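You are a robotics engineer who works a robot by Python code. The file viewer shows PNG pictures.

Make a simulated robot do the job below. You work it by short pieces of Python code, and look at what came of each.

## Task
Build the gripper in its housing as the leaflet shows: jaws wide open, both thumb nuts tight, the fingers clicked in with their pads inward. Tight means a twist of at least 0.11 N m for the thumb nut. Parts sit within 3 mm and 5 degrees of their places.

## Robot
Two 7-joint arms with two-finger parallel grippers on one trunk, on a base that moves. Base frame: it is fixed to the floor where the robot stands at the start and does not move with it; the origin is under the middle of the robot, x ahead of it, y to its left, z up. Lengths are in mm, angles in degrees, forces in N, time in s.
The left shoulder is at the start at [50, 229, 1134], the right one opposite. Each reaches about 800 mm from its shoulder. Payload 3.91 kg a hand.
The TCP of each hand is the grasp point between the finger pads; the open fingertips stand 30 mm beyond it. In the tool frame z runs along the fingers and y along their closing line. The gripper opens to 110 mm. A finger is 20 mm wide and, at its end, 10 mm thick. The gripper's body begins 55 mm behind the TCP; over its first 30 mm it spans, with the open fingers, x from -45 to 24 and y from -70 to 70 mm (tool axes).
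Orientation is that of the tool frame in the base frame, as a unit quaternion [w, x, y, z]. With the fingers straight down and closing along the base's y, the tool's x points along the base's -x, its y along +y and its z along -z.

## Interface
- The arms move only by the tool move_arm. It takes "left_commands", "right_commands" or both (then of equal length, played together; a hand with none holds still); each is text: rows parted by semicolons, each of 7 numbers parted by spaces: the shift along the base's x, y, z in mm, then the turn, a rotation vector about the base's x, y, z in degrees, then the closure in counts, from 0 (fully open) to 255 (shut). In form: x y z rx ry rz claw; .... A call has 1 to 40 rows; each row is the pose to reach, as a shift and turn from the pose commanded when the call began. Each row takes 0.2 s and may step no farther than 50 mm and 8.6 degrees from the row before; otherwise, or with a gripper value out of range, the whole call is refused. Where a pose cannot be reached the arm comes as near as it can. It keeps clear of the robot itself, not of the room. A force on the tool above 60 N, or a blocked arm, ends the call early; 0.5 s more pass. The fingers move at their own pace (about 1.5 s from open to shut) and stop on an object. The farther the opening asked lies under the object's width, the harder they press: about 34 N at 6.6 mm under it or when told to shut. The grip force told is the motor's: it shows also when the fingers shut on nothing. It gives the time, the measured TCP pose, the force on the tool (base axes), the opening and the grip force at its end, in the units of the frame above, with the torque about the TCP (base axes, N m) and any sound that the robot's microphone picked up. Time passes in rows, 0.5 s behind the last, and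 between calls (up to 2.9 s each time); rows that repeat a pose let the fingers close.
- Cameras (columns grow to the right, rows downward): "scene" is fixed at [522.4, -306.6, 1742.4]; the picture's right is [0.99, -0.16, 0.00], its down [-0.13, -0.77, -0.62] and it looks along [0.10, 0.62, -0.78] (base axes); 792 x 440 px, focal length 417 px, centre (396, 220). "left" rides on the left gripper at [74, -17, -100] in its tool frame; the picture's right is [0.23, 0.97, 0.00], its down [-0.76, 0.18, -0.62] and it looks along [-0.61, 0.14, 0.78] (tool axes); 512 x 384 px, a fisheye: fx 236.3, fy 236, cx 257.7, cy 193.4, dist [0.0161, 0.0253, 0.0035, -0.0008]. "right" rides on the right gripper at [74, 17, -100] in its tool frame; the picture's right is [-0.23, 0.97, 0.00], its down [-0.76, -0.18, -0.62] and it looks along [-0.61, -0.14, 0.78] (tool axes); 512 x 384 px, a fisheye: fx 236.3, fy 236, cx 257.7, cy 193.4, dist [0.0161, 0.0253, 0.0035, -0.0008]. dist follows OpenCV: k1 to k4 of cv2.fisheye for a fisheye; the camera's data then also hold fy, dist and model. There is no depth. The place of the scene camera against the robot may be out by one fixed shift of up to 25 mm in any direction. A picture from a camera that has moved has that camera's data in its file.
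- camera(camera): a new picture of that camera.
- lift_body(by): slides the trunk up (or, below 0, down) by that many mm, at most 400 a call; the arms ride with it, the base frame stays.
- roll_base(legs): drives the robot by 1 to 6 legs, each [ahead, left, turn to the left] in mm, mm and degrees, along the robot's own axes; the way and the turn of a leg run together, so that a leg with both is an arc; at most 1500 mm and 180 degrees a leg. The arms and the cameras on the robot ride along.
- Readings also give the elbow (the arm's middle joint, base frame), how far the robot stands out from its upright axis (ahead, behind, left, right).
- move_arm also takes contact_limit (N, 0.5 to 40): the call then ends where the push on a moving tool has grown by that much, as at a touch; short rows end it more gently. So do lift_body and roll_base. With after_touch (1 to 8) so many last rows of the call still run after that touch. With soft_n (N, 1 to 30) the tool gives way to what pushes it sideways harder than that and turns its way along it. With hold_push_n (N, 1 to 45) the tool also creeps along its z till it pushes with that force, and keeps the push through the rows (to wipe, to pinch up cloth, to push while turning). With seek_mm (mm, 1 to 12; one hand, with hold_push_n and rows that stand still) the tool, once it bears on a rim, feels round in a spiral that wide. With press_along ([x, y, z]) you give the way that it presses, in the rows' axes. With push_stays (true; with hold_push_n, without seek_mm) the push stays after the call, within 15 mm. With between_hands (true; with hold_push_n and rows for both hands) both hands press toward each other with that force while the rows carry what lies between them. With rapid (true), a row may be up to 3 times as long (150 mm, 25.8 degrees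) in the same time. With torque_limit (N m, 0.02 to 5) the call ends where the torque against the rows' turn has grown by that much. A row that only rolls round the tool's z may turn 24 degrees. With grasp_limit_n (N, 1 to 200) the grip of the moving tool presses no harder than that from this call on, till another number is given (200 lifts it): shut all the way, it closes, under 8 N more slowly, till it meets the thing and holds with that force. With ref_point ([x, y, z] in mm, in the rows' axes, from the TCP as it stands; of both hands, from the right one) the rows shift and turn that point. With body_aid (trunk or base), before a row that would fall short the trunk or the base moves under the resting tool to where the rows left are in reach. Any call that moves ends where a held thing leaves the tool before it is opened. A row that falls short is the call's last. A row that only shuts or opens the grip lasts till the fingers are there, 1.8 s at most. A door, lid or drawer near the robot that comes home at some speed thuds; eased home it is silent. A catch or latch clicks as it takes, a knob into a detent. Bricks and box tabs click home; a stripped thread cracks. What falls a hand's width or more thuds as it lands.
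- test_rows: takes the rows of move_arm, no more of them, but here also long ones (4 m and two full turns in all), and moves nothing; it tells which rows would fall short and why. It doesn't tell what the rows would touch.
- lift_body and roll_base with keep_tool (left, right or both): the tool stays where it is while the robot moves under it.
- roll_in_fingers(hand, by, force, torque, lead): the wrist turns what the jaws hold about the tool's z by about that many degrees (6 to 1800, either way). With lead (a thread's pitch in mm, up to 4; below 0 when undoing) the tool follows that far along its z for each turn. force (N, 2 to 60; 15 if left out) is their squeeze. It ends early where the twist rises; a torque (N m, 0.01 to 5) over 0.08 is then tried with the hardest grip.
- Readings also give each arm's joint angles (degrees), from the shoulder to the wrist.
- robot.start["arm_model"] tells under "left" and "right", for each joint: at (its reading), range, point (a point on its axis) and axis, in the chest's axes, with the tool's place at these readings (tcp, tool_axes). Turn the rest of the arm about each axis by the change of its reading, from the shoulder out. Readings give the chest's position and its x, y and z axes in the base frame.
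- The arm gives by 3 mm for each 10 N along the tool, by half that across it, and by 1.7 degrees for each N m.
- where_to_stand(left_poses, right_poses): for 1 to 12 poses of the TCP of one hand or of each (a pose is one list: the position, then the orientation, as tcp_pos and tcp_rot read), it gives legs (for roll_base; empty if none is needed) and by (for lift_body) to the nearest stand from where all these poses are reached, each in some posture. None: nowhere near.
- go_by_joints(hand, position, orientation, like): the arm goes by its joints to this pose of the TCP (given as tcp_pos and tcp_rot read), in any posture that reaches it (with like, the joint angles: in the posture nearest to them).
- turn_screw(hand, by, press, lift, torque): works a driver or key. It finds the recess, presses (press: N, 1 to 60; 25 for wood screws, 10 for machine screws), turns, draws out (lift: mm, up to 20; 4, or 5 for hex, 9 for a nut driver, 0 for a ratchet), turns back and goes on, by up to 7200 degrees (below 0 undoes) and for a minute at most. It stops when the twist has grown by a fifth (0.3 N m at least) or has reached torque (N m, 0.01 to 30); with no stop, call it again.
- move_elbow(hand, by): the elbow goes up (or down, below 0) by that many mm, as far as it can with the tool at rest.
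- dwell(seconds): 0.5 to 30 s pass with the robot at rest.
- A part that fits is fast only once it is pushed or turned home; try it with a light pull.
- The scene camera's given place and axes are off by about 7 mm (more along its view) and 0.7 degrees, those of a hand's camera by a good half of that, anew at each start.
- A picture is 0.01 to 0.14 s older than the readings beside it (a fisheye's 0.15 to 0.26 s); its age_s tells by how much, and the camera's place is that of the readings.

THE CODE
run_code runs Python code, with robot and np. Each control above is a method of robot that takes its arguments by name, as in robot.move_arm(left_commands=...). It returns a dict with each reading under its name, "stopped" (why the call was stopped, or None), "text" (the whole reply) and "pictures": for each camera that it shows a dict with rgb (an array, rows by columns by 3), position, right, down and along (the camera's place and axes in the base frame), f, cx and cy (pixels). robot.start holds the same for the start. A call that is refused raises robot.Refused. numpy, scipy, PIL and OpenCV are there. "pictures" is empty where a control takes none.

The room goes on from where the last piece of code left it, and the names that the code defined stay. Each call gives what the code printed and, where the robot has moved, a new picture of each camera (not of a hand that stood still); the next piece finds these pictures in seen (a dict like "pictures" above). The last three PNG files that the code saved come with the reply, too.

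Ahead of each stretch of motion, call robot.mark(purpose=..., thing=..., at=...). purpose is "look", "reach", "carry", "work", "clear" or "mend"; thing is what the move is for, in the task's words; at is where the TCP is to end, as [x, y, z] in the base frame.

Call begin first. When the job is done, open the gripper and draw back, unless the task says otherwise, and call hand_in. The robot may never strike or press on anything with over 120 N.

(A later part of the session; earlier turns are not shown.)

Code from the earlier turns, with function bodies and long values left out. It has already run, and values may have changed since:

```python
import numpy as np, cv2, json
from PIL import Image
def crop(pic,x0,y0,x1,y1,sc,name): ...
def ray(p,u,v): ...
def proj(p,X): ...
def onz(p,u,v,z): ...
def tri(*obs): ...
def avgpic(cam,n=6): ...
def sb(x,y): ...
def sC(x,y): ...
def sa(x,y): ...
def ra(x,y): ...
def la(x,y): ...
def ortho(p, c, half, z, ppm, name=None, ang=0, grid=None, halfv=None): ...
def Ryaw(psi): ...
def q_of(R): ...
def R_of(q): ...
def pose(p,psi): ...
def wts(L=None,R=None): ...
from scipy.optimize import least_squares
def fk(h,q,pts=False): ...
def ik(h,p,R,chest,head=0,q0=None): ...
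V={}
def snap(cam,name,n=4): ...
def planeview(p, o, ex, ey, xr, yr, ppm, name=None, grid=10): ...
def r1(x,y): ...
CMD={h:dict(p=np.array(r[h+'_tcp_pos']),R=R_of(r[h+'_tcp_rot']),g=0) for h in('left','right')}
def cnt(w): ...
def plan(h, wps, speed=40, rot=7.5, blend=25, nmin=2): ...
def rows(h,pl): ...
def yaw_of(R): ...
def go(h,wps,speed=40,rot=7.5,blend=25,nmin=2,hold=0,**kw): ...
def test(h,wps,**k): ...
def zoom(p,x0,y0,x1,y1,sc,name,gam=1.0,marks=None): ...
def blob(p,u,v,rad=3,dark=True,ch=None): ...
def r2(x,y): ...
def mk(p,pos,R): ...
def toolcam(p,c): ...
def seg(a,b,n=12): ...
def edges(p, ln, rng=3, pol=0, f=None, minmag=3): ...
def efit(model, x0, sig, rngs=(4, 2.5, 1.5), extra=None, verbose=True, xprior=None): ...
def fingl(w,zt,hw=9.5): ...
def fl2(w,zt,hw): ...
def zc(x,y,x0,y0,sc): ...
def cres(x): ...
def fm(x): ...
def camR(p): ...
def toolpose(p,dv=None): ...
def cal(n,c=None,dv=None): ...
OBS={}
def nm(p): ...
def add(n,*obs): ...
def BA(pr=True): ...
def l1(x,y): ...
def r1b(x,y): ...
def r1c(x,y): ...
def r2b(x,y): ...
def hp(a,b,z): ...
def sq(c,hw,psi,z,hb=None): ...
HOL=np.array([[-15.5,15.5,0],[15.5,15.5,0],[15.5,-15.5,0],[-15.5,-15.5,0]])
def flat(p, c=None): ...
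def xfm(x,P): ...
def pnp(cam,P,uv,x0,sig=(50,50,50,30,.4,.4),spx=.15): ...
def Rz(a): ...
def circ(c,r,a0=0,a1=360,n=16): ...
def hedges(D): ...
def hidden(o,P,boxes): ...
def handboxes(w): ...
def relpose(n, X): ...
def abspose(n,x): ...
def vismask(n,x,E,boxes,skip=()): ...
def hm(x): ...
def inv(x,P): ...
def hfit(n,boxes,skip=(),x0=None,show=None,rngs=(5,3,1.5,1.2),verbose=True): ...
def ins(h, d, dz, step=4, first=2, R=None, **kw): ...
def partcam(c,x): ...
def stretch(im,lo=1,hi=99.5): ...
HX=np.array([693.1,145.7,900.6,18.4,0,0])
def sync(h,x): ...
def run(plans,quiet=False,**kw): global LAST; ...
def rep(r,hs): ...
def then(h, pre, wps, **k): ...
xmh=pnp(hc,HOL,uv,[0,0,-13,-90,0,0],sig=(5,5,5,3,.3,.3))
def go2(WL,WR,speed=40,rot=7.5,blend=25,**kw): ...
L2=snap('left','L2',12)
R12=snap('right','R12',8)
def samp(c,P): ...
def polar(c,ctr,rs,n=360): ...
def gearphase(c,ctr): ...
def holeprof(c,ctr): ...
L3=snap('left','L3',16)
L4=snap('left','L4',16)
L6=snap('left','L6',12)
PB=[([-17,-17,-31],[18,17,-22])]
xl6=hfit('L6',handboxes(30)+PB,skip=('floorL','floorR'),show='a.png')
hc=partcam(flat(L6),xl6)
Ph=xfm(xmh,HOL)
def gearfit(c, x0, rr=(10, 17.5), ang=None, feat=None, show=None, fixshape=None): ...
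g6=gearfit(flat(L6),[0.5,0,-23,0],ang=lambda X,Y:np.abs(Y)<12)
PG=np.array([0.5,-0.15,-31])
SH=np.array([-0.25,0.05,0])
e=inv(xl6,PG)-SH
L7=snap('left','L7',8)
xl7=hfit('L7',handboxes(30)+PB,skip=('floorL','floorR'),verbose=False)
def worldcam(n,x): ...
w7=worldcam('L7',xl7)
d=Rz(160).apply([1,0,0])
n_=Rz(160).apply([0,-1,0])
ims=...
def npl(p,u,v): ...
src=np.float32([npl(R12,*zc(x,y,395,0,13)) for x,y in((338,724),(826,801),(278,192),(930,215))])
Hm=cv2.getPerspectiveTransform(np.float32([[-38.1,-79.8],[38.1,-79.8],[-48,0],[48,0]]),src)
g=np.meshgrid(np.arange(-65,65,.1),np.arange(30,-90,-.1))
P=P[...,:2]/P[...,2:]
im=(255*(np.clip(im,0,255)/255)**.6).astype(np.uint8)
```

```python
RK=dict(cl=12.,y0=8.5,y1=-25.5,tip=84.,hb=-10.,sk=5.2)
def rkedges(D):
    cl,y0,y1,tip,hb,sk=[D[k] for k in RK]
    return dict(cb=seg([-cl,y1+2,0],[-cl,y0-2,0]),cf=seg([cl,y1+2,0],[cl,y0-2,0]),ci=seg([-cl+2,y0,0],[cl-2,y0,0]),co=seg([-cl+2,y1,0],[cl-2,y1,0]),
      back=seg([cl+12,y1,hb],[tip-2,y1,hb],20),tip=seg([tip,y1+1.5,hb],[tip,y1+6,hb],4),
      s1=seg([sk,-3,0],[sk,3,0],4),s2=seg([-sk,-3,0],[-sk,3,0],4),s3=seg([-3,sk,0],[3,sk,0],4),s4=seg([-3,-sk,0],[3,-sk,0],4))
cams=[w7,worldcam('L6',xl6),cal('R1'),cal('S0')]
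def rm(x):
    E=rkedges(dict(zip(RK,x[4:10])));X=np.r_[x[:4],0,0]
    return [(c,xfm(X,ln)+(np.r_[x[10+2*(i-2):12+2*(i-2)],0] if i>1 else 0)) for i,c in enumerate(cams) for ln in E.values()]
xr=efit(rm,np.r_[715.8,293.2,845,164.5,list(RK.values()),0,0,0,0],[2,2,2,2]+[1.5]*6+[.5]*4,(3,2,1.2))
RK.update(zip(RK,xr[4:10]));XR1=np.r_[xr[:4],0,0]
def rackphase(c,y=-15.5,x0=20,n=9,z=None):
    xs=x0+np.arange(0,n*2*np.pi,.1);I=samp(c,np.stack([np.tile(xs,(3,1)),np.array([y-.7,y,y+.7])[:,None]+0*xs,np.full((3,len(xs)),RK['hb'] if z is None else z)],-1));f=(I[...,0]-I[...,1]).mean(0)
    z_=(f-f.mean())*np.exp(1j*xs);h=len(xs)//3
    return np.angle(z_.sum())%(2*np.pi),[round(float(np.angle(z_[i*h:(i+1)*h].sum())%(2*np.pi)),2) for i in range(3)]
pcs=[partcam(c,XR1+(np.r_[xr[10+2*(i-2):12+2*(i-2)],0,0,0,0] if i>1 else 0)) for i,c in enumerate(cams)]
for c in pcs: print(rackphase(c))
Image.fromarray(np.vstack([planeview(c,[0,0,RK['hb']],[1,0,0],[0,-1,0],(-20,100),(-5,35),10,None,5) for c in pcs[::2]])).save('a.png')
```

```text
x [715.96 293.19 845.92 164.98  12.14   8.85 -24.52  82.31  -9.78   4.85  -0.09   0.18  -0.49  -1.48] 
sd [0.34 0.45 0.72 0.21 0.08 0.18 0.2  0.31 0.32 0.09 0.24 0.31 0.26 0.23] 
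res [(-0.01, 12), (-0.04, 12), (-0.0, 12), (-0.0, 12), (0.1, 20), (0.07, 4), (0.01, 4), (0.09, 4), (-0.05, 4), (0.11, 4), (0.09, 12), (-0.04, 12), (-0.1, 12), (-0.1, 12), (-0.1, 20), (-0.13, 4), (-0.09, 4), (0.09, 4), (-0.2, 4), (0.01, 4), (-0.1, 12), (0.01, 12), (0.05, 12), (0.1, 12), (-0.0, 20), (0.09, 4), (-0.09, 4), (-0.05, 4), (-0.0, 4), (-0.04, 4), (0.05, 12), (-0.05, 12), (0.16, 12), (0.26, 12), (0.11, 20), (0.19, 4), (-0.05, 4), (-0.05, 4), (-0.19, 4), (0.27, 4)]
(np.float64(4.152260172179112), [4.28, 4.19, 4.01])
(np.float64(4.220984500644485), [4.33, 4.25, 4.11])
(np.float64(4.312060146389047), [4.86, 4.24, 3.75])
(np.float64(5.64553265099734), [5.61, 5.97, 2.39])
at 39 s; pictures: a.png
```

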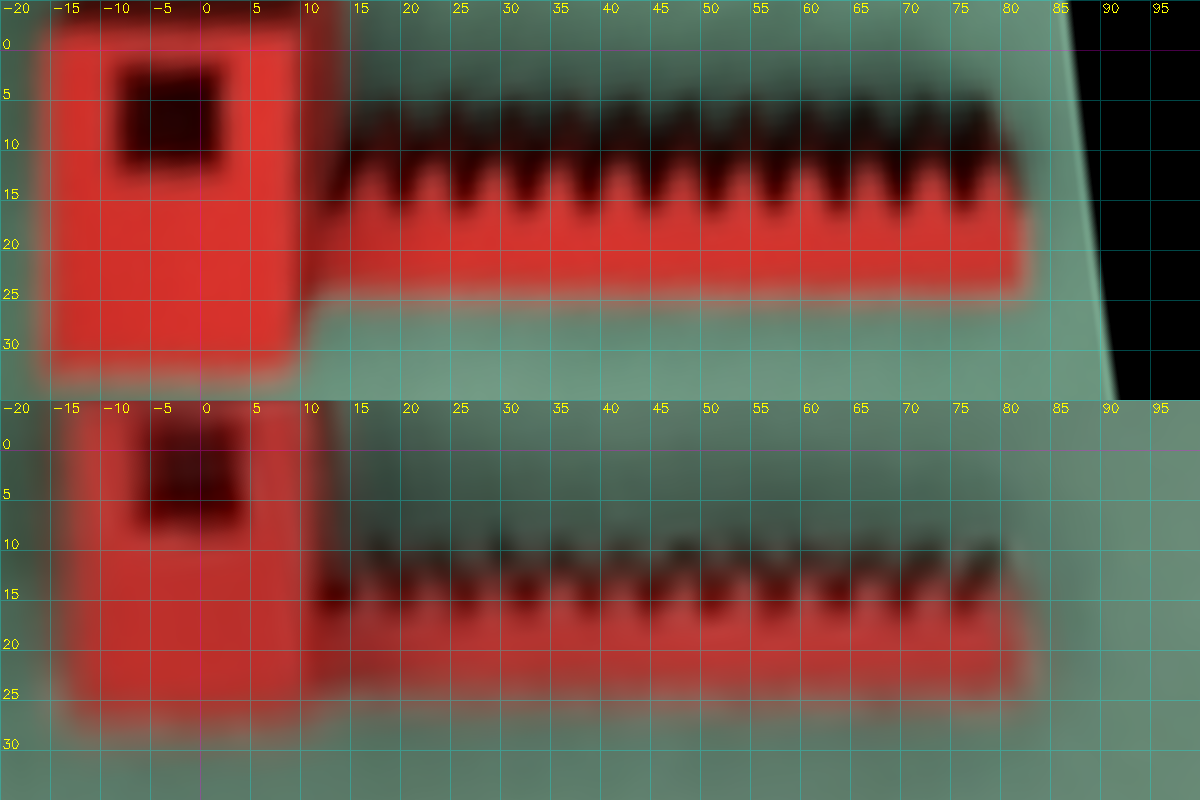

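```python
sync('left',xl7);e=inv(xl7,PG)-SH
r=ins('left',Rz(18.4).apply([-e[0],-e[1],-1]),-24,step=3,contact_limit=4)
L8=snap('left','L8',8);xl8=hfit('L8',handboxes(30)+PB,skip=('floorL','floorR'),verbose=False);print(xl8,inv(xl8,PG)-SH)
zoom(flat(L8),215,100,315,210,11,'a.png',0.7,[xfm(xl8,circ(SH+[0,0,7.3],2.8))])
g=gearfit(flat(L8),[0.5,0,-23,0],ang=lambda X,Y:np.abs(Y)<12)
```

```text
left tcp [693.1, 146.9, 937.8] ypr [-36.    -0.18  -0.18] cmd [692.29 146.05 937.85] [-36.   0.   0.] 
  F [-0.7, -0.1, -0.3] M [0.01, 0.0, 0.01] w 29.9 gf 33.4 q [85.1, 13.8, -85.7, 99.1, 85.8, -93.5, 48.7]
  t 40.0 | left joints allow a turn about the tool's z of: [220.0, -120.0] | chest position: [292.6, 159.2, 1133.9] | stopped in row 4 (left hand): the force on the tool changed by as much as was asked; the commanded pose now lies on the row's line, as far along as the tool got
housing abs [693.3  147.82 897.84  18.33   0.47  -0.21]  TCP in housing [-0.33  0.24 39.64]
[  0.18  -0.07 -39.64  54.39   0.4    0.07] [ 0.31 -0.34  8.64]
gear [ 0.6  -0.2   0.07 15.72 11.4   1.52  1.85  1.15]
at 40 s; pictures: scene, a.png
```

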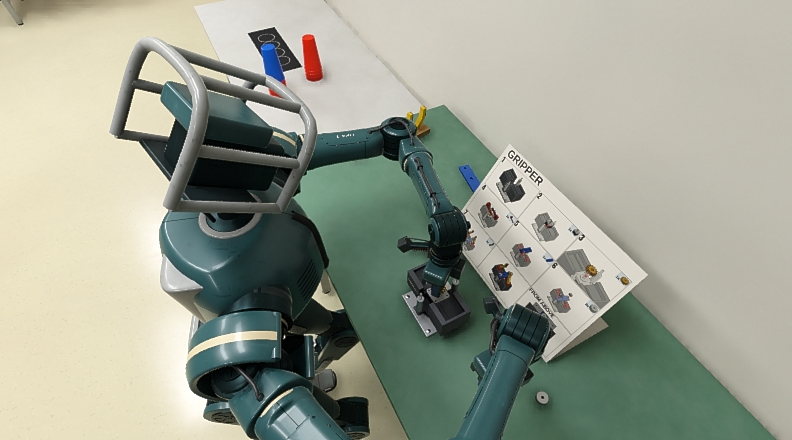

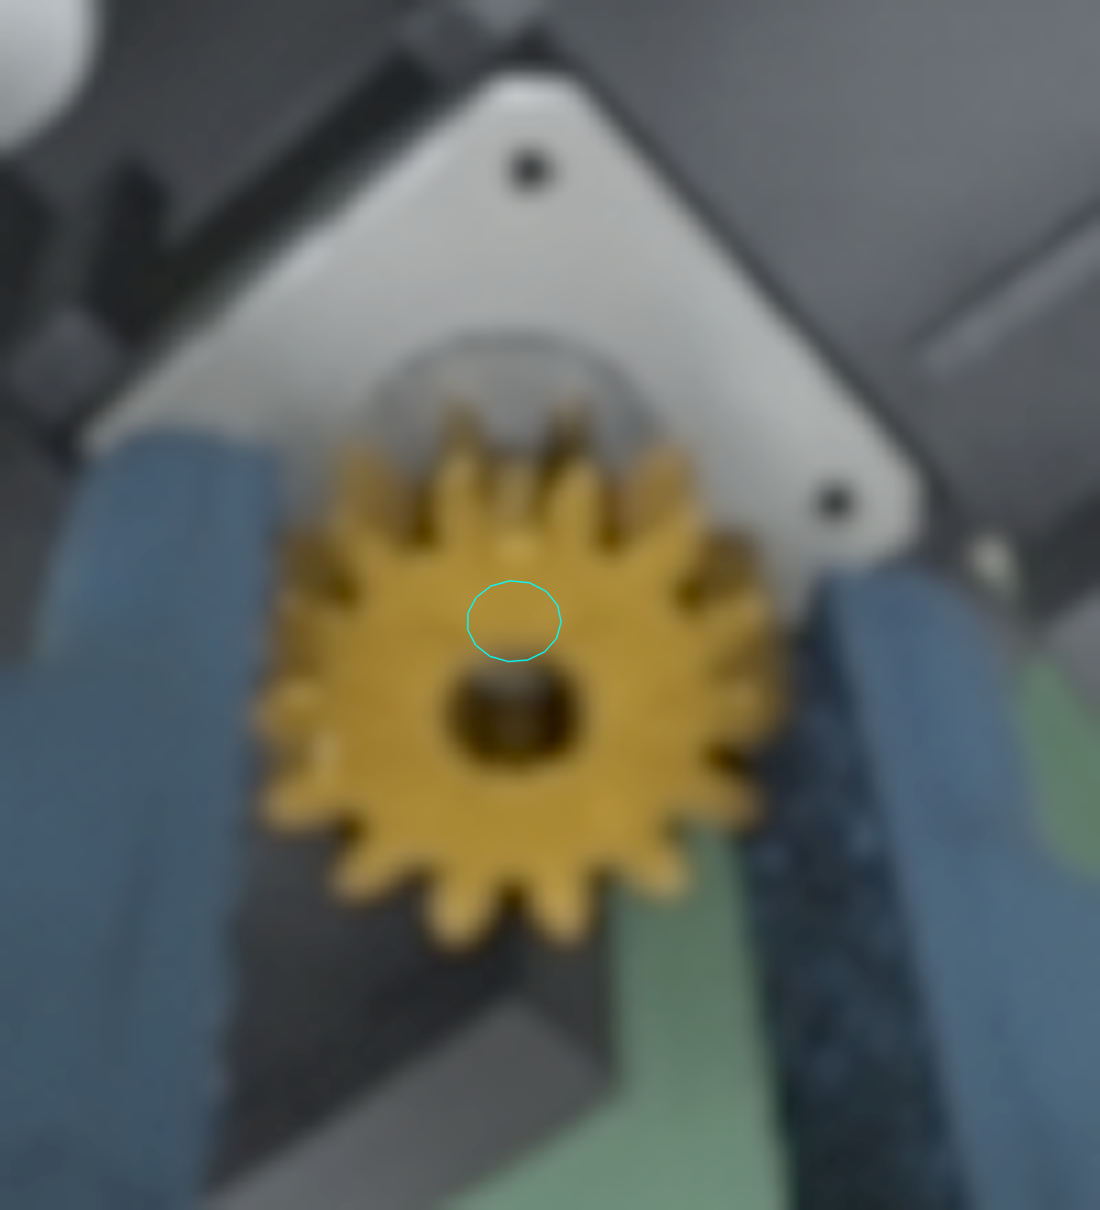

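```python
sync('left',xl8)
r=ins('left',Rz(-36).apply([-0.75,0.1,0]),-22,step=2.5,contact_limit=5)
L9=snap('left','L9',8);xl9=hfit('L9',handboxes(30)+PB,skip=('floorL','floorR'),verbose=False);print(xl9,inv(xl9,PG)-SH)
zoom(flat(L9),215,100,315,210,11,'a.png',0.7,[xfm(xl9,circ(SH+[0,0,7.3],2.8))])
g=gearfit(flat(L9),[0.5,0,-23,0],ang=lambda X,Y:np.abs(Y)<12)
```

```text
left tcp [691.2, 146.9, 921.1] ypr [-36.11  -0.18  -0.18] cmd [692.16 146.35 921.05] [-36.   0.   0.] 
  F [-0.5, 0.3, 0.6] M [-0.01, 0.02, -0.01] w 29.9 gf 33.3 q [83.4, 13.9, -86.9, 99.2, 83.9, -92.2, 48.7]
  t 42.9 | left joints allow a turn about the tool's z of: [220.0, -130.0] | chest position: [292.5, 159.2, 1133.9] | stopped in row 11 (left hand): the force on the tool changed by as much as was asked; the commanded pose now lies on the row's line, as far along as the tool got
housing abs [692.07 147.42 897.53  18.43   0.34  -0.1 ]  TCP in housing [-1.09  0.77 22.71]
[  1.12   0.36 -22.72  54.46   0.35   0.18] [-0.48  0.13 -8.29]
gear [ 0.4  -0.2   0.22 15.92 10.82  1.58  2.17  1.2 ]
at 43 s; pictures: scene, left, a.png
```

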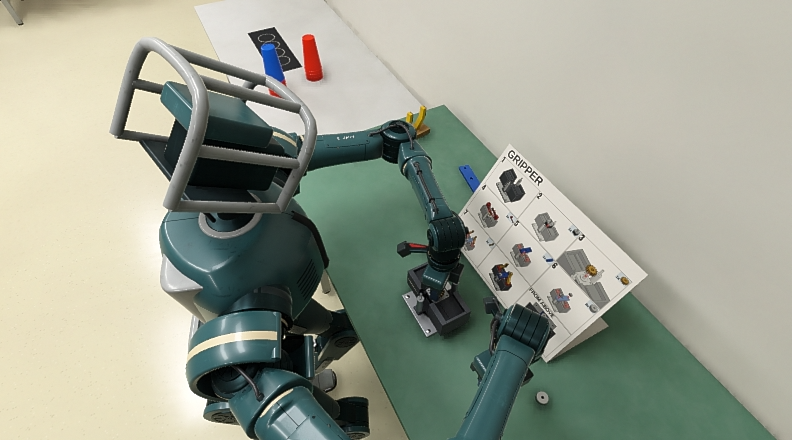

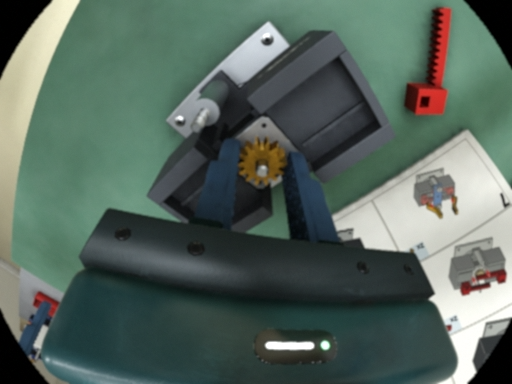

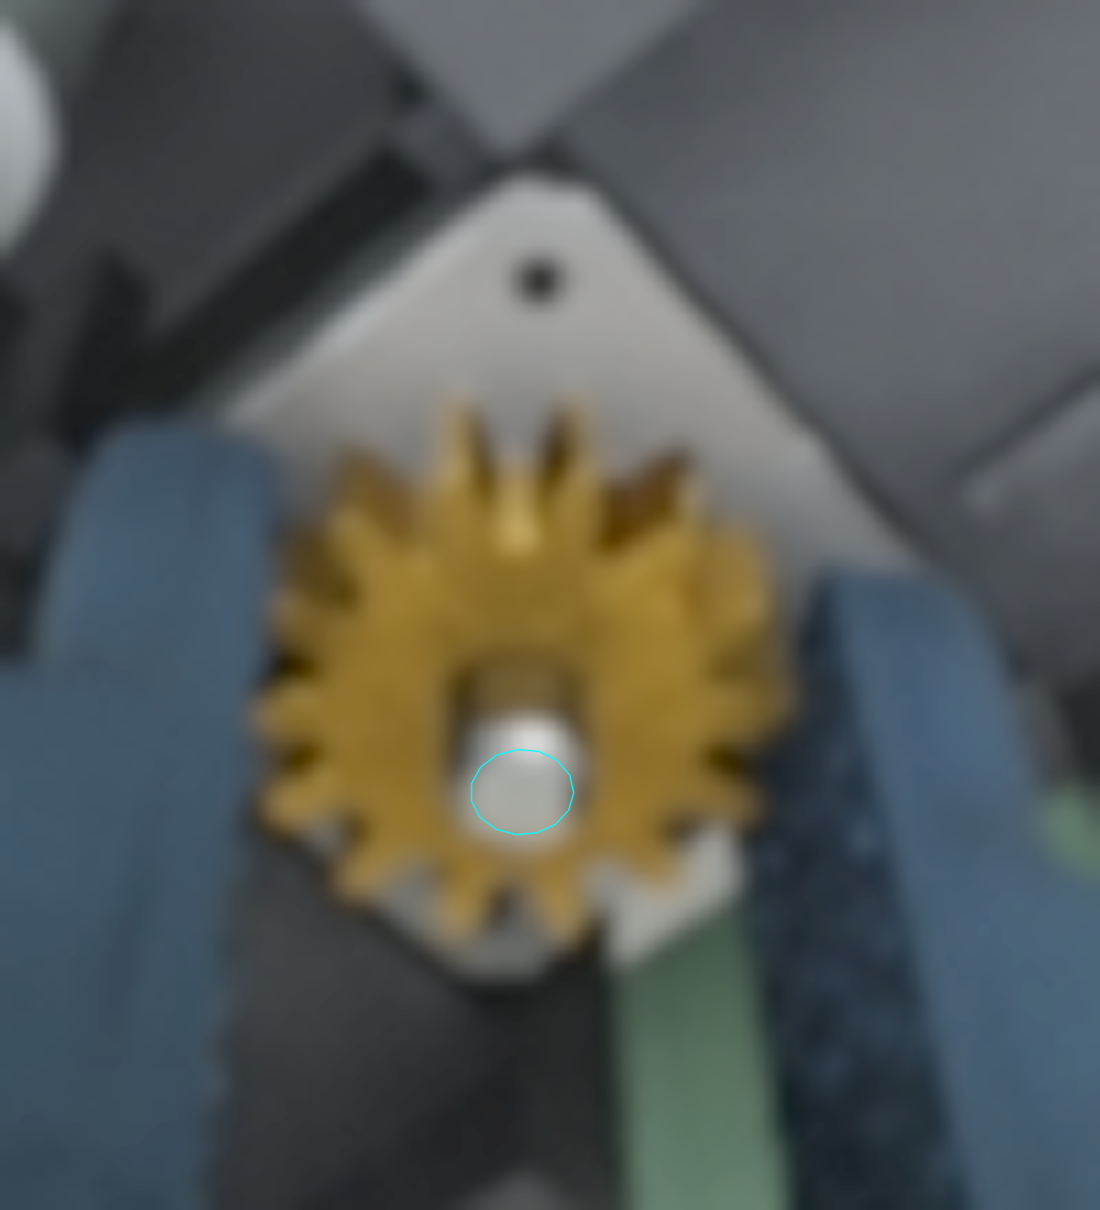

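```python
sync('left',xl9)
robot.mark(purpose="work",thing="pinion",at=[692,146,920])
c=CMD['left'];r=run({'left':[(c['p']-[0,0,d],c['R'],c['g']) for d in(1,2,2.8,3.5,3.5)]})
L10=snap('left','L10',8);xl10=hfit('L10',handboxes(30)+PB,skip=('floorL','floorR'),verbose=False);print(xl10,inv(xl10,PG)-SH)
zoom(flat(L10),215,100,315,210,11,'a.png',0.7,[xfm(xl10,circ(SH+[0,0,7.3],2.8))])
g=gearfit(flat(L10),[0.5,0,-23,0],ang=lambda X,Y:np.abs(Y)<12)
```

```text
left tcp [691.5, 146.8, 921.1] ypr [-36.11  -0.14  -0.07] cmd [691.82 146.09 919.81] [-36.   0.   0.] 
  F [-0.1, 1.5, 8.6] M [0.11, 0.05, 0.0] w 29.9 gf 33.4 q [83.4, 13.8, -86.9, 99.0, 83.8, -92.2, 48.6]
  t 43.9 | left joints allow a turn about the tool's z of: [220.0, -130.0] | chest position: [292.1, 159.3, 1134.0]
housing abs [692.13 147.34 897.58  18.39   0.3   -0.12]  TCP in housing [-0.88  0.61 22.61]
[  0.88   0.28 -22.62  54.43   0.37   0.14] [-0.26 -0.01 -8.38]
gear [ 0.4  -0.24  0.37 15.92 11.06  1.68  2.12  1.16]
at 44 s; pictures: scene, a.png
```

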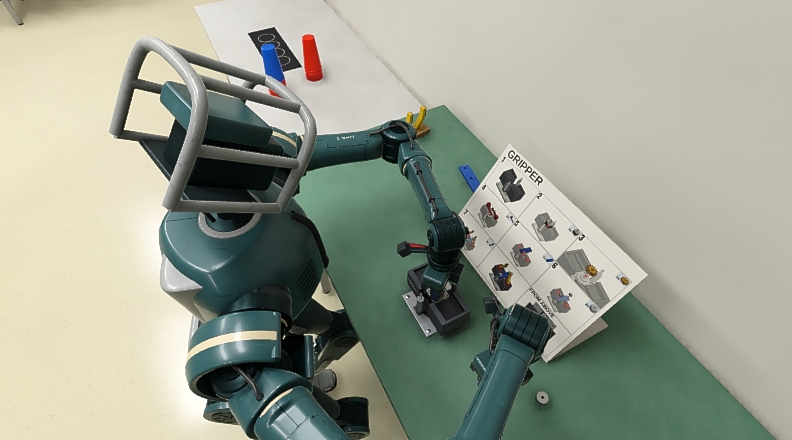

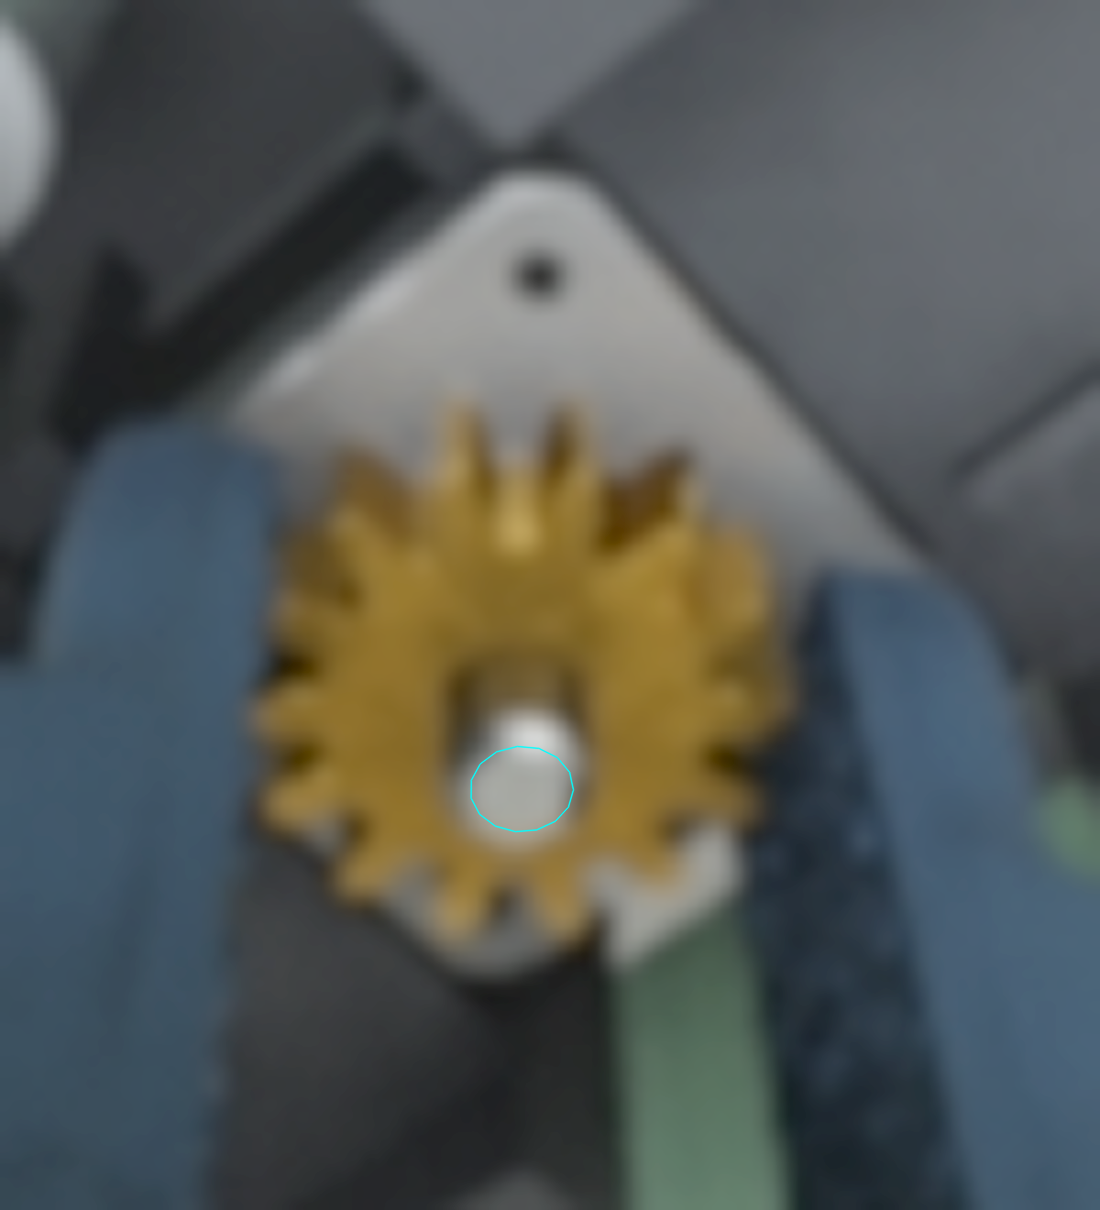

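```python
robot.mark(purpose="clear",thing="pinion",at=[692,146,985])
c=CMD['left'];p0=c['p']+[0,0,3]
pl=then('left',[(p0,c['R'],c['g']),(p0,c['R'],cnt(38))],[(p0+[0,0,62],None,None)],speed=22)
r=run({'left':pl})
L11=snap('left','L11',8);xl11=hfit('L11',handboxes(38),skip=('floorL','floorR'),verbose=False,show='a.png');print(xl11)
hc=partcam(flat(L11),xl11);g=gearfit(hc,[0,0,-0.6,-3])
planeview(hc,[0,0,-.6],[0,-1,0],[-1,0,0],(-35,35),(-35,35),12,'b.png',5)
# rack 2 from the earlier left pictures
cams=[cal('L1'),cal('L4'),cal('L5'),cal('S0')]
RE=rkedges(RK)
def rm2(x): return [(c,xfm(np.r_[x[:4],0,0],ln)+np.r_[x[4+2*i:6+2*i],0]) for i,c in enumerate(cams) for k,ln in RE.items()]
p2=onz(cal('L1'),*OBS['sock2']['L1'],844.5)
xr2=efit(rm2,np.r_[p2,80,np.zeros(8)],[3,3,.5,4]+[1.]*8,(3,2,1.2))
ortho(cal('L1'),xr2[:2],60,844.5,6,'c.png',ang=xr2[3],grid=10,halfv=100)
G2=xfm(np.r_[xr2[:4],0,0],[0,-8,0])
test('left',[([G2[0],G2[1],930],80,None),([G2[0],G2[1],868],80,None),([G2[0],G2[1],980],80,None),(xfm(HX,[-8,58.7,80]),-71.6,None),(xfm(HX,[-8,58.7,33]),-71.6,None)],speed=70,rot=15)
```

```text
left tcp [692.5, 147.4, 983.2] ypr [-36.11  -0.18  -0.18] cmd [691.82 146.09 984.81] [-36.   0.   0.] 
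  F [-0.3, -0.2, 0.4] M [-0.01, 0.0, -0.03] w 37.9 gf 0.1 q [88.5, 13.3, -81.6, 98.7, 89.8, -98.0, 48.9]
  t 46.0 | left joints allow a turn about the tool's z of: [220.0, -120.0] | chest position: [292.6, 159.2, 1133.9]
housing abs [693.29 148.61 898.11  18.24   0.39  -0.12]  TCP in housing [-0.48 -0.45 83.95]
[ -0.62   0.3  -83.95  54.36   0.4    0.16]
gear [-0.44 -0.08 -3.24 15.61 11.29  1.35  2.42  1.39]
x [549.21 718.56 844.28  79.9   -0.2   -0.03   0.33   3.38   0.63  -0.71  -0.67  -2.65] 
sd [0.51 0.62 0.44 0.16 0.52 0.54 0.53 0.53 0.51 0.52 0.54 0.61] 
res [(0.1, 12), (-0.1, 12), (-0.28, 8), (-0.12, 12), (-0.01, 20), (-0.0, 4), (0.15, 4), (-0.25, 4), (0.37, 4), (0.63, 4), (-0.1, 12), (0.11, 11), (-0.32, 8), (0.08, 12), (-0.11, 20), (0.05, 4), (-0.09, 4), (-0.4, 4), (0.53, 4), (0.58, 4), (-0.11, 11), (0.19, 11), (None, 0), (-0.17, 12), (-0.05, 20), (0.29, 4), (0.14, 4), (-0.51, 4), (0.53, 4), (0.63, 4), (0.1, 12), (0.1, 10), (-0.41, 12), (0.29, 12), (-0.1, 20), (0.4, 4), (0.05, 4), (0.1, 4), (0.49, 4), (0.19, 4)]
every row is in reach
at 46 s; pictures: scene, left, a.png, b.png, c.png
```

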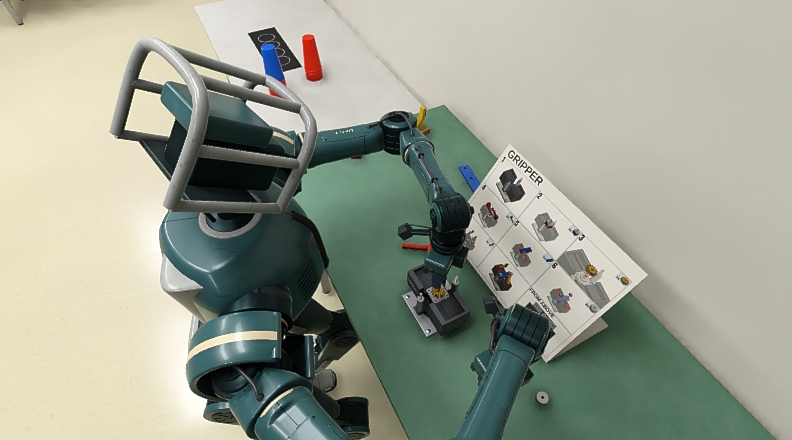

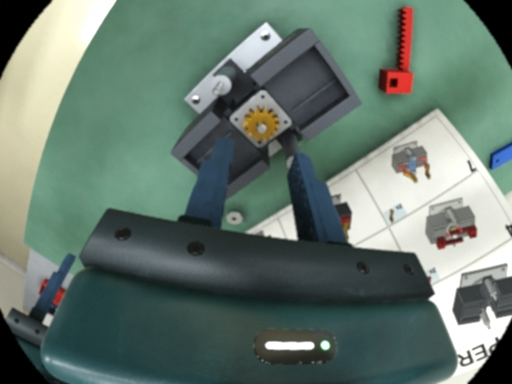

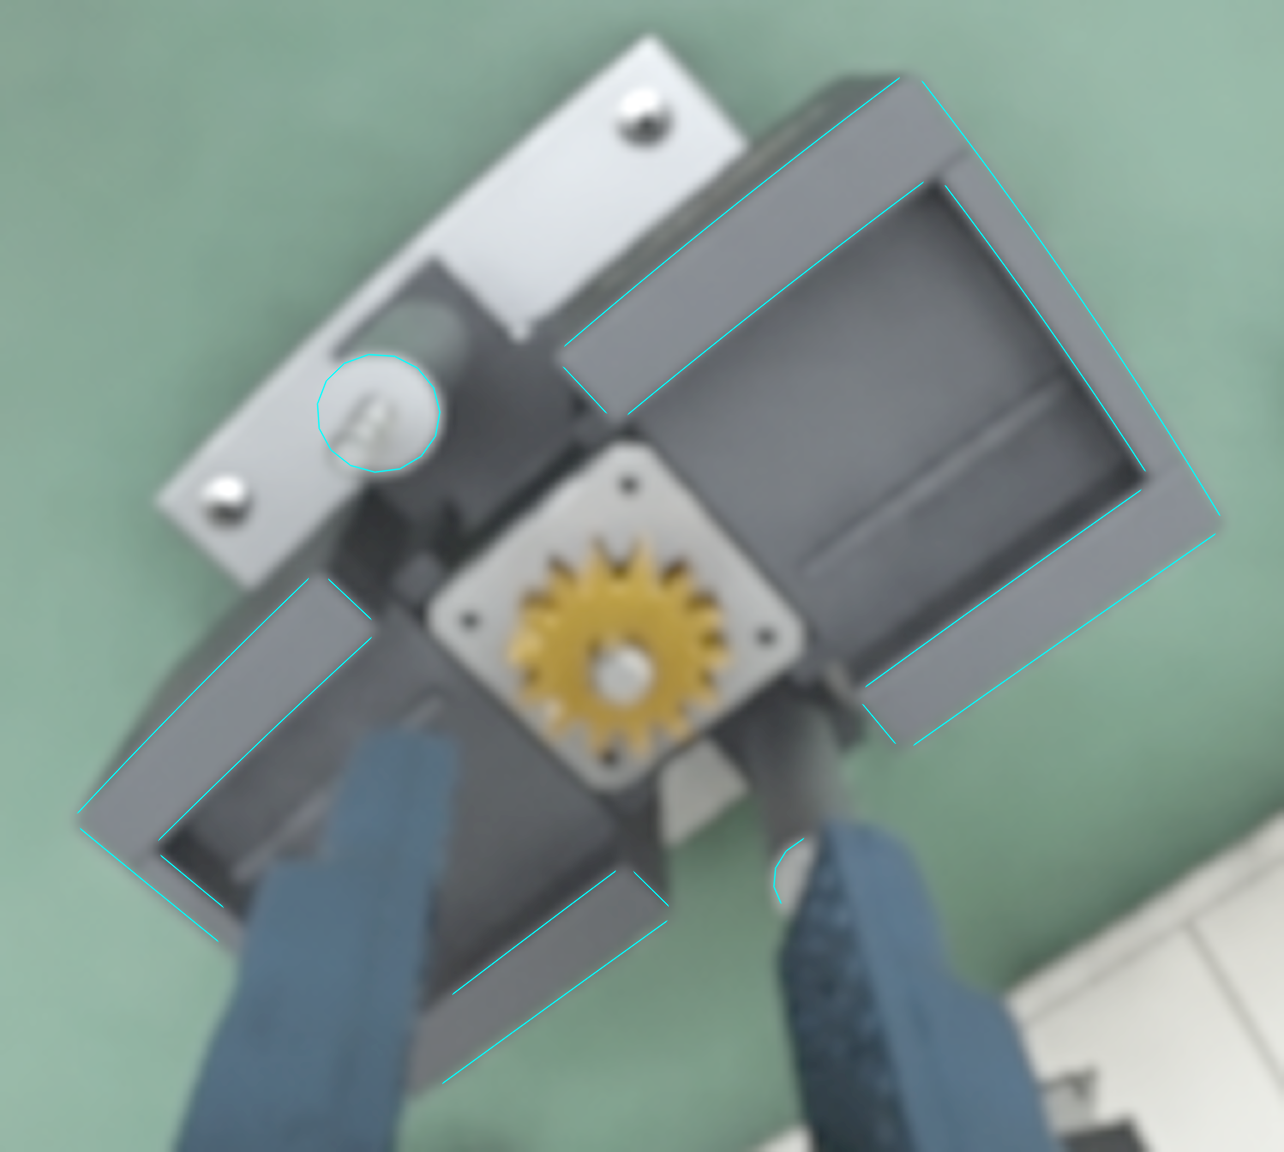

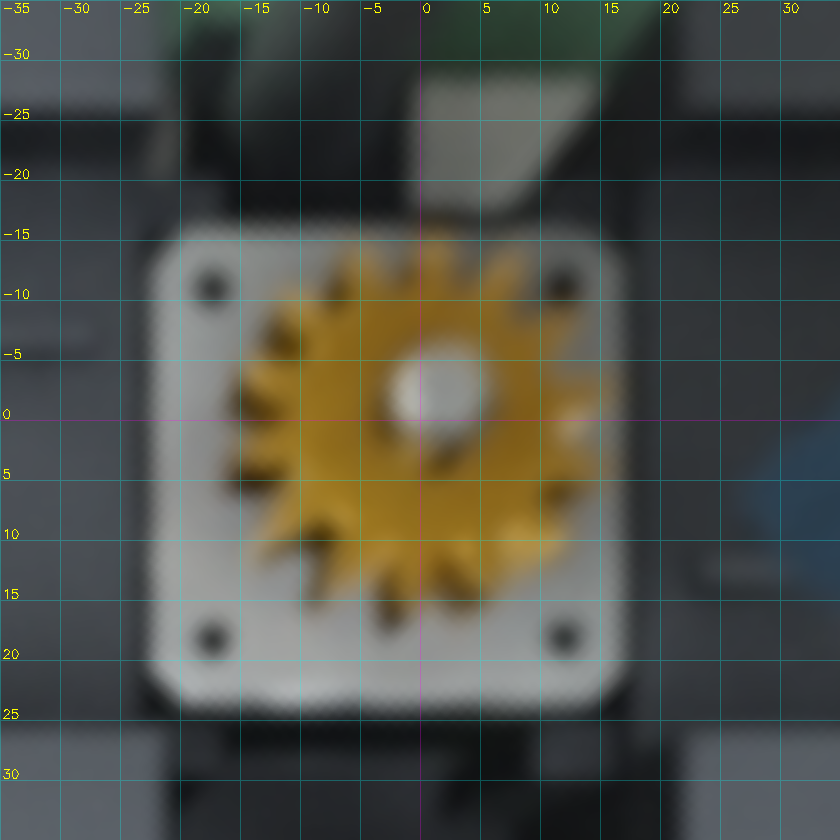

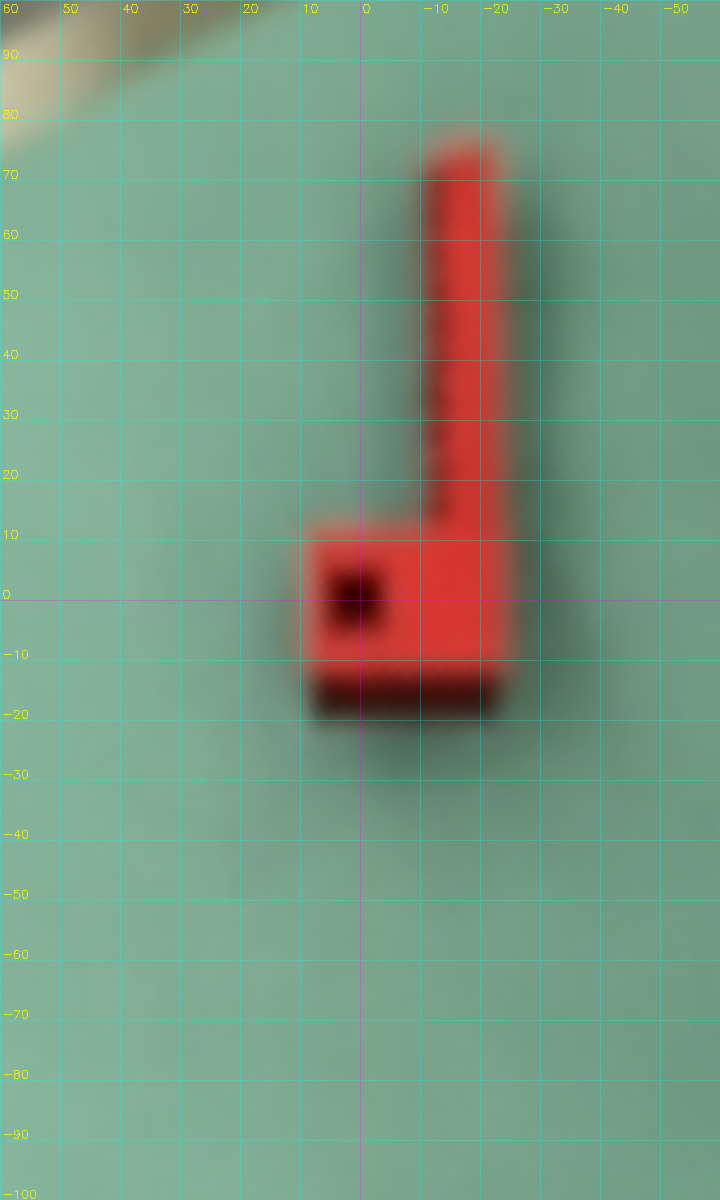

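```python
G1=xfm(np.r_[716,293.2,844.5,165,0,0],[0,-8,0]);print(G1,G2)
robot.mark(purpose="reach",thing="racks",at=[718,301,867])
r=go2([([G2[0]+25,G2[1]-100,985],62,50),([G2[0],G2[1],910],80,52)],[([G1[0]-3,G1[1]-40,995],-20,50),([G1[0],G1[1],965],-15,52),([G1[0],G1[1],910],-15,52)],speed=42,rot=8)
R13=snap('right','R13',8);L12=snap('left','L12',8)
def rfit(n,x0,w=None,skip=(),dims=False,show=None,sig=(3,3,1.5,2,.2,.2),rngs=(5,3,1.5),verbose=True):
    c=flat(V[n]);M=vismask(n,x0,rkedges(RK),handboxes(w+2.5) if w else [],skip)
    def mdl(x):
        E=rkedges(dict(zip(RK,x[6:])) if dims else RK);return [(c,xfm(x,E[k][m])) for k,m in M.items()]
    x=efit(mdl,np.r_[x0,list(RK.values())] if dims else x0,list(sig)+([1]*6 if dims else []),rngs,verbose=verbose)
    if verbose: print(list(M))
    if show:
        uv=proj(c,np.vstack([e[1] for e in mdl(x)]));lo=np.maximum(uv.min(0)-20,0).astype(int);hi=np.minimum(uv.max(0)+20,[512,384]).astype(int)
        zoom(c,lo[0],lo[1],hi[0],hi[1],int(1100/max(hi-lo)),show,0.7,[e[1] for e in mdl(x)])
    return x
xa=rfit('R13',relpose('R13',np.r_[716,293.2,844.5,165,0,0]),52,dims=True,show='a.png',sig=(3,3,.7,2,.15,.15));print(abspose('R13',xa))
xb=rfit('L12',relpose('L12',np.r_[xr2[:2],842.5,80,0,0]),52,show='b.png');print(abspose('L12',xb))
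```

```text
[718.07 300.93 844.5 ] [557.08 717.15 844.28]
left tcp [557.3, 718.9, 906.0] ypr [80.02 -0.1  -0.24] cmd [557.08 717.15 910.  ] [80.  0.  0.] 
  F [0.5, -0.6, 0.7] M [0.0, 0.0, 0.0] w 52.5 gf 0.0 q [76.8, 108.3, -87.5, 106.6, 91.0, -79.1, 78.0]
right tcp [717.5, 300.1, 907.0] ypr [-15.17  -0.02  -0.11] cmd [718.07 300.93 910.  ] [-15.   0.   0.] 
  F [-0.3, -0.4, 0.2] M [-0.01, -0.02, 0.02] w 52.7 gf 0.0 q [93.5, -12.0, -101.8, 67.6, -81.9, 80.0, -86.2]
  t 50.1 | left joints allow a turn about the tool's z of: [250.0, -90.0] | right joints allow a turn about the tool's z of: [270.0, -80.0] | chest position: [291.9, 159.4, 1132.9]
x [  -0.69   -6.04  -64.55 -179.99   -0.03   -0.29   11.98    8.25  -24.96   82.57   -9.75    5.27] 
sd [0.31 0.16 0.65 0.12 0.15 0.15 0.1  0.18 0.2  0.38 1.   0.11] 
res [(-0.02, 12), (0.01, 12), (-0.07, 12), (0.0, 12), (-0.01, 20), (-0.04, 4), (0.03, 4), (0.05, 4), (0.01, 4), (0.05, 4)]
['cb', 'cf', 'ci', 'co', 'back', 'tip', 's1', 's2', 's3', 's4']
[716.74 293.05 844.6  164.92  -0.    -0.  ]
x [ -0.86   8.42 -63.11   0.23   0.14   0.02] 
sd [0.26 0.1  0.53 0.15 0.17 0.19] 
res [(-0.11, 12), (0.19, 12), (0.02, 12), (-0.09, 12), (-0.09, 20), (-0.01, 4), (-0.11, 4), (0.29, 4), (0.97, 4), (0.62, 4)]
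['cb', 'cf', 'ci', 'co', 'back', 'tip', 's1', 's2', 's3', 's4']
[550.14 721.31 843.29  80.11   0.04  -0.04]
at 50 s; pictures: scene, right, left, a.png, b.png
```

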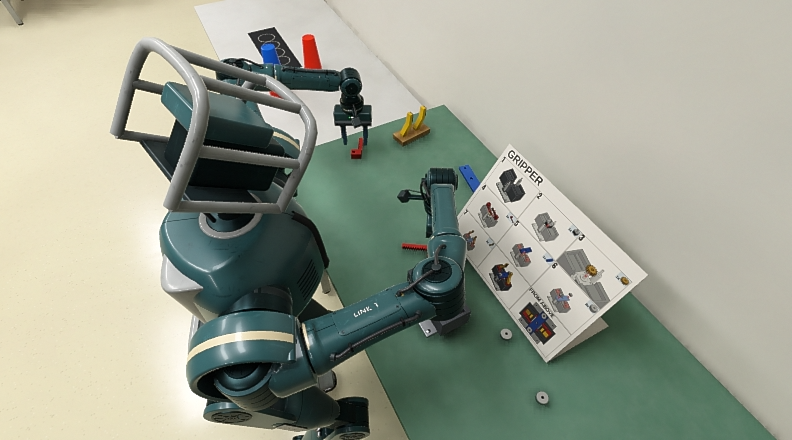

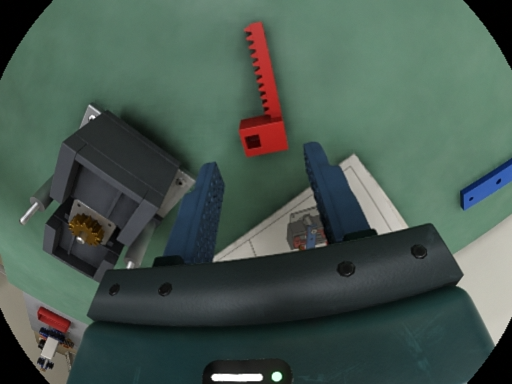

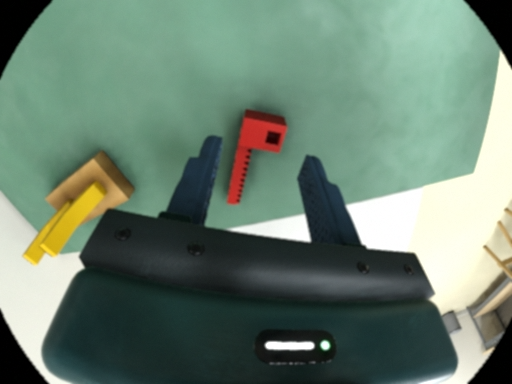

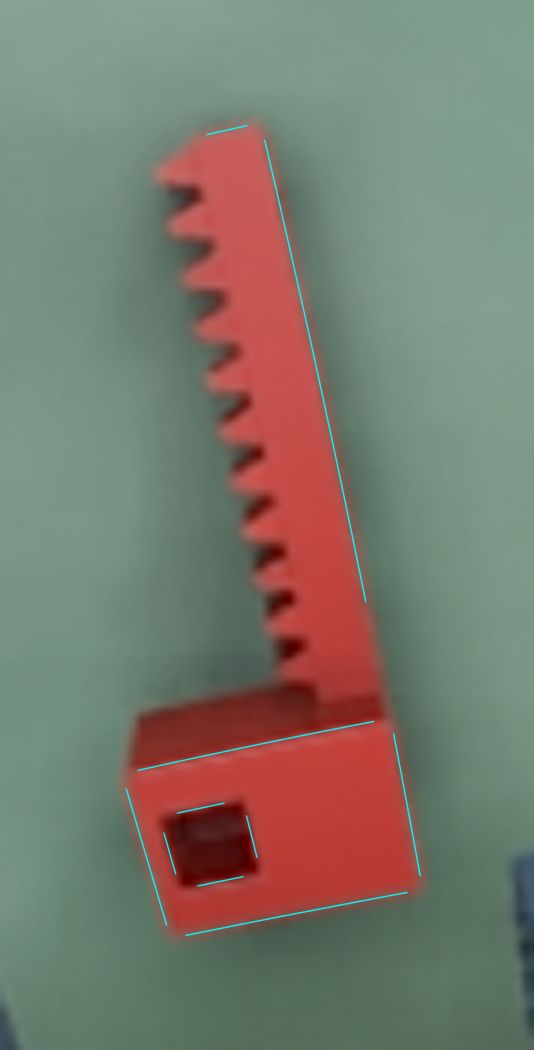

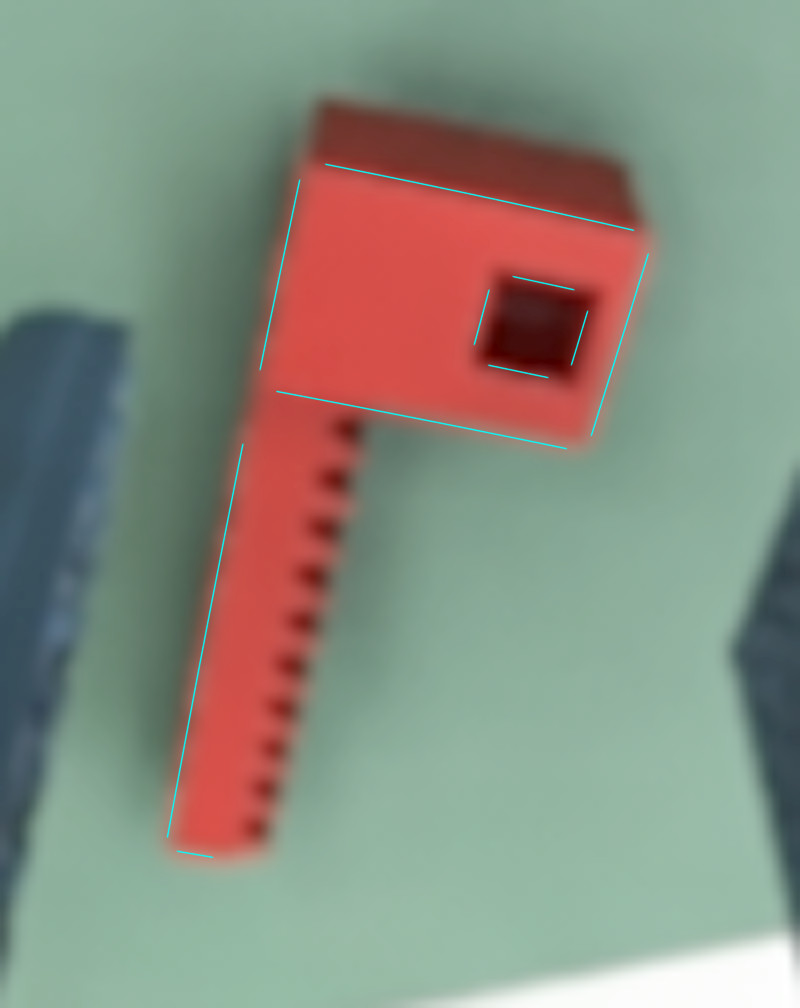

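```python
RK.update(cl=12.,y0=8.25,y1=-25.,tip=82.6,hb=-10.,sk=5.25)
xa=rfit('R13',xa[:6],52,verbose=False);xb=rfit('L12',xb,52,verbose=False);print(xa,xb)
print(rackphase(partcam(flat(R13),xa),y=-14.5),rackphase(partcam(flat(L12),xb),y=-15.5))
def onplane(c,u,v,k,val):
    o,d=ray(c,u,v);return o+d*(val-o[k])/d[k]
for c_,xx,yr in((partcam(flat(L12),xb),-12,(-20,5)),(partcam(flat(R13),xa),12,(-10,5))):
    m=edges(c_,seg([xx,yr[0],-22],[xx,yr[1],-22]),3);print('carriage bottom',np.mean([onplane(c_,*u,0,xx)[2] for u in m[0]]))
GP=[0,-8.37,22.3]
tR=CMD['right']['p']+Rz(-15).apply(xfm(xa,GP));tL=CMD['left']['p']+Rz(80).apply(xfm(xb,GP));print(tR,tL)
tR[2]=0.5*(tR[2]+866.8);tL[2]=0.5*(tL[2]+866.8)
n=5
pR=plan('right',[(tR,-15.05,46)],16,nmin=n);pL=plan('left',[(tL,80.15,46)],16,nmin=n)
r=run({'right':pR+[pR[-1]],'left':pL+[pL[-1]]})
R14=snap('right','R14',6);L13=snap('left','L13',6)
xa=rfit('R14',np.array([0,-8.37,-22.3,180,0,0]),46,verbose=False);xb=rfit('L13',np.array([0,8.37,-22.3,0,0,0]),46,verbose=False);print(xa,xb)
```

```text
[  -0.65   -6.06  -64.63 -179.98   -0.04   -0.3 ] [ -1.02   8.87 -62.85   0.26   0.21  -0.01]
(np.float64(4.22591776347525), [4.36, 4.28, 4.07]) (np.float64(4.535110785838945), [4.57, 4.54, 4.44])
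carriage bottom -19.82386835416594
carriage bottom -20.235590816405225
[718.02 303.21 867.72] [556.43 716.36 869.46]
right tcp [717.6, 303.2, 863.6] ypr [-15.29   0.08  -0.24] cmd [718.02 303.21 867.26] [-15.05   0.     0.  ] 
  F [0.1, -0.6, 0.8] M [-0.03, -0.01, -0.03] w 46.7 gf 0.1 q [89.5, -13.6, -105.9, 65.2, -83.7, 75.7, -86.7]
left tcp [556.1, 717.7, 865.3] ypr [80.02  0.01  0.16] cmd [556.43 716.36 868.13] [80.15  0.    0.  ] 
  F [-0.6, -0.6, -0.2] M [0.03, -0.01, 0.01] w 46.5 gf 0.1 q [77.3, 106.5, -95.3, 105.4, 88.8, -72.2, 78.7]
  t 51.4 | left joints allow a turn about the tool's z of: [250.0, -90.0] | right joints allow a turn about the tool's z of: [260.0, -80.0] | chest position: [291.8, 159.2, 1134.7]
[  0.4   -8.58 -22.8  179.96   0.02  -0.04] [  0.06   8.93 -26.06   0.09   0.06  -0.07]
at 51 s; pictures: scene, right, left
```

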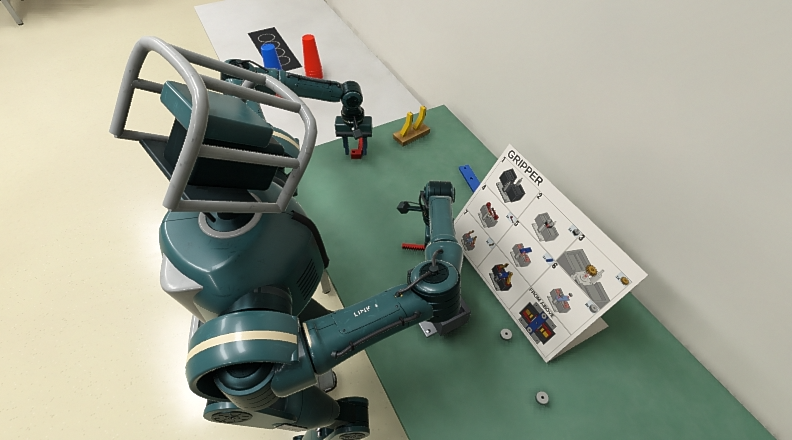

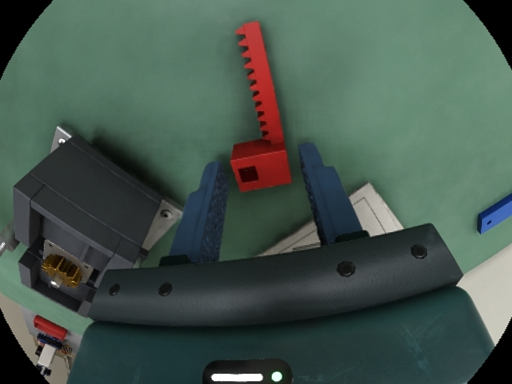

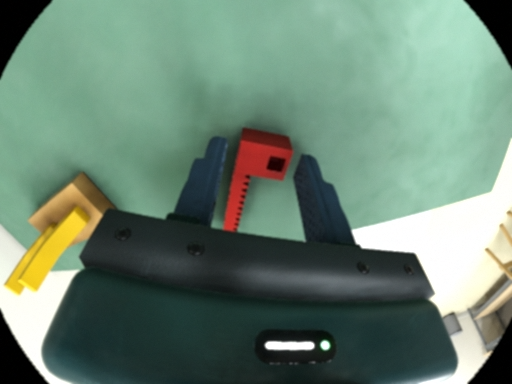

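```python
print(toolpose(L12)[0],toolpose(L13)[0],toolpose(R13)[0],toolpose(R14)[0])
xb=rfit('L13',np.array([0,8.37,-22.3,0,0,0]),46,skip=('tip',),sig=(3,3,5,2,.2,.2),show='a.png')
xb12=rfit('L12',np.array([-1,8.8,-63,0,0,0]),52,skip=('tip',),sig=(3,3,5,2,.2,.2))
print(rackphase(partcam(flat(L13),xb),y=-15.5,n=6,x0=26))
zoom(R14,10,225,110,320,10,'b.png',.6)
```

```text
[558.5  720.59 906.41] [557.97 718.97 867.54] [719.03 299.02 909.12] [719.05 302.58 864.28]
x [  0.28   9.   -26.46   0.03   0.05  -0.07] 
sd [0.27 0.1  0.46 0.19 0.19 0.19] 
res [(-0.11, 12), (0.14, 10), (-0.04, 12), (-0.05, 12), (-0.04, 12), (0.24, 4), (-0.21, 4), (0.06, 4), (0.46, 4)]
['cb', 'cf', 'ci', 'co', 'back', 's1', 's2', 's3', 's4']
x [ -1.09   8.85 -62.68   0.28   0.04  -0.03] 
sd [0.3  0.11 0.65 0.15 0.2  0.19] 
res [(-0.02, 12), (0.1, 12), (0.05, 12), (-0.03, 12), (-0.09, 20), (0.34, 4), (-0.27, 4), (-0.2, 4), (0.51, 4)]
['cb', 'cf', 'ci', 'co', 'back', 's1', 's2', 's3', 's4']
(np.float64(4.739836296729281), [4.74, 4.74, 4.73])
at 51 s; pictures: a.png, b.png
```

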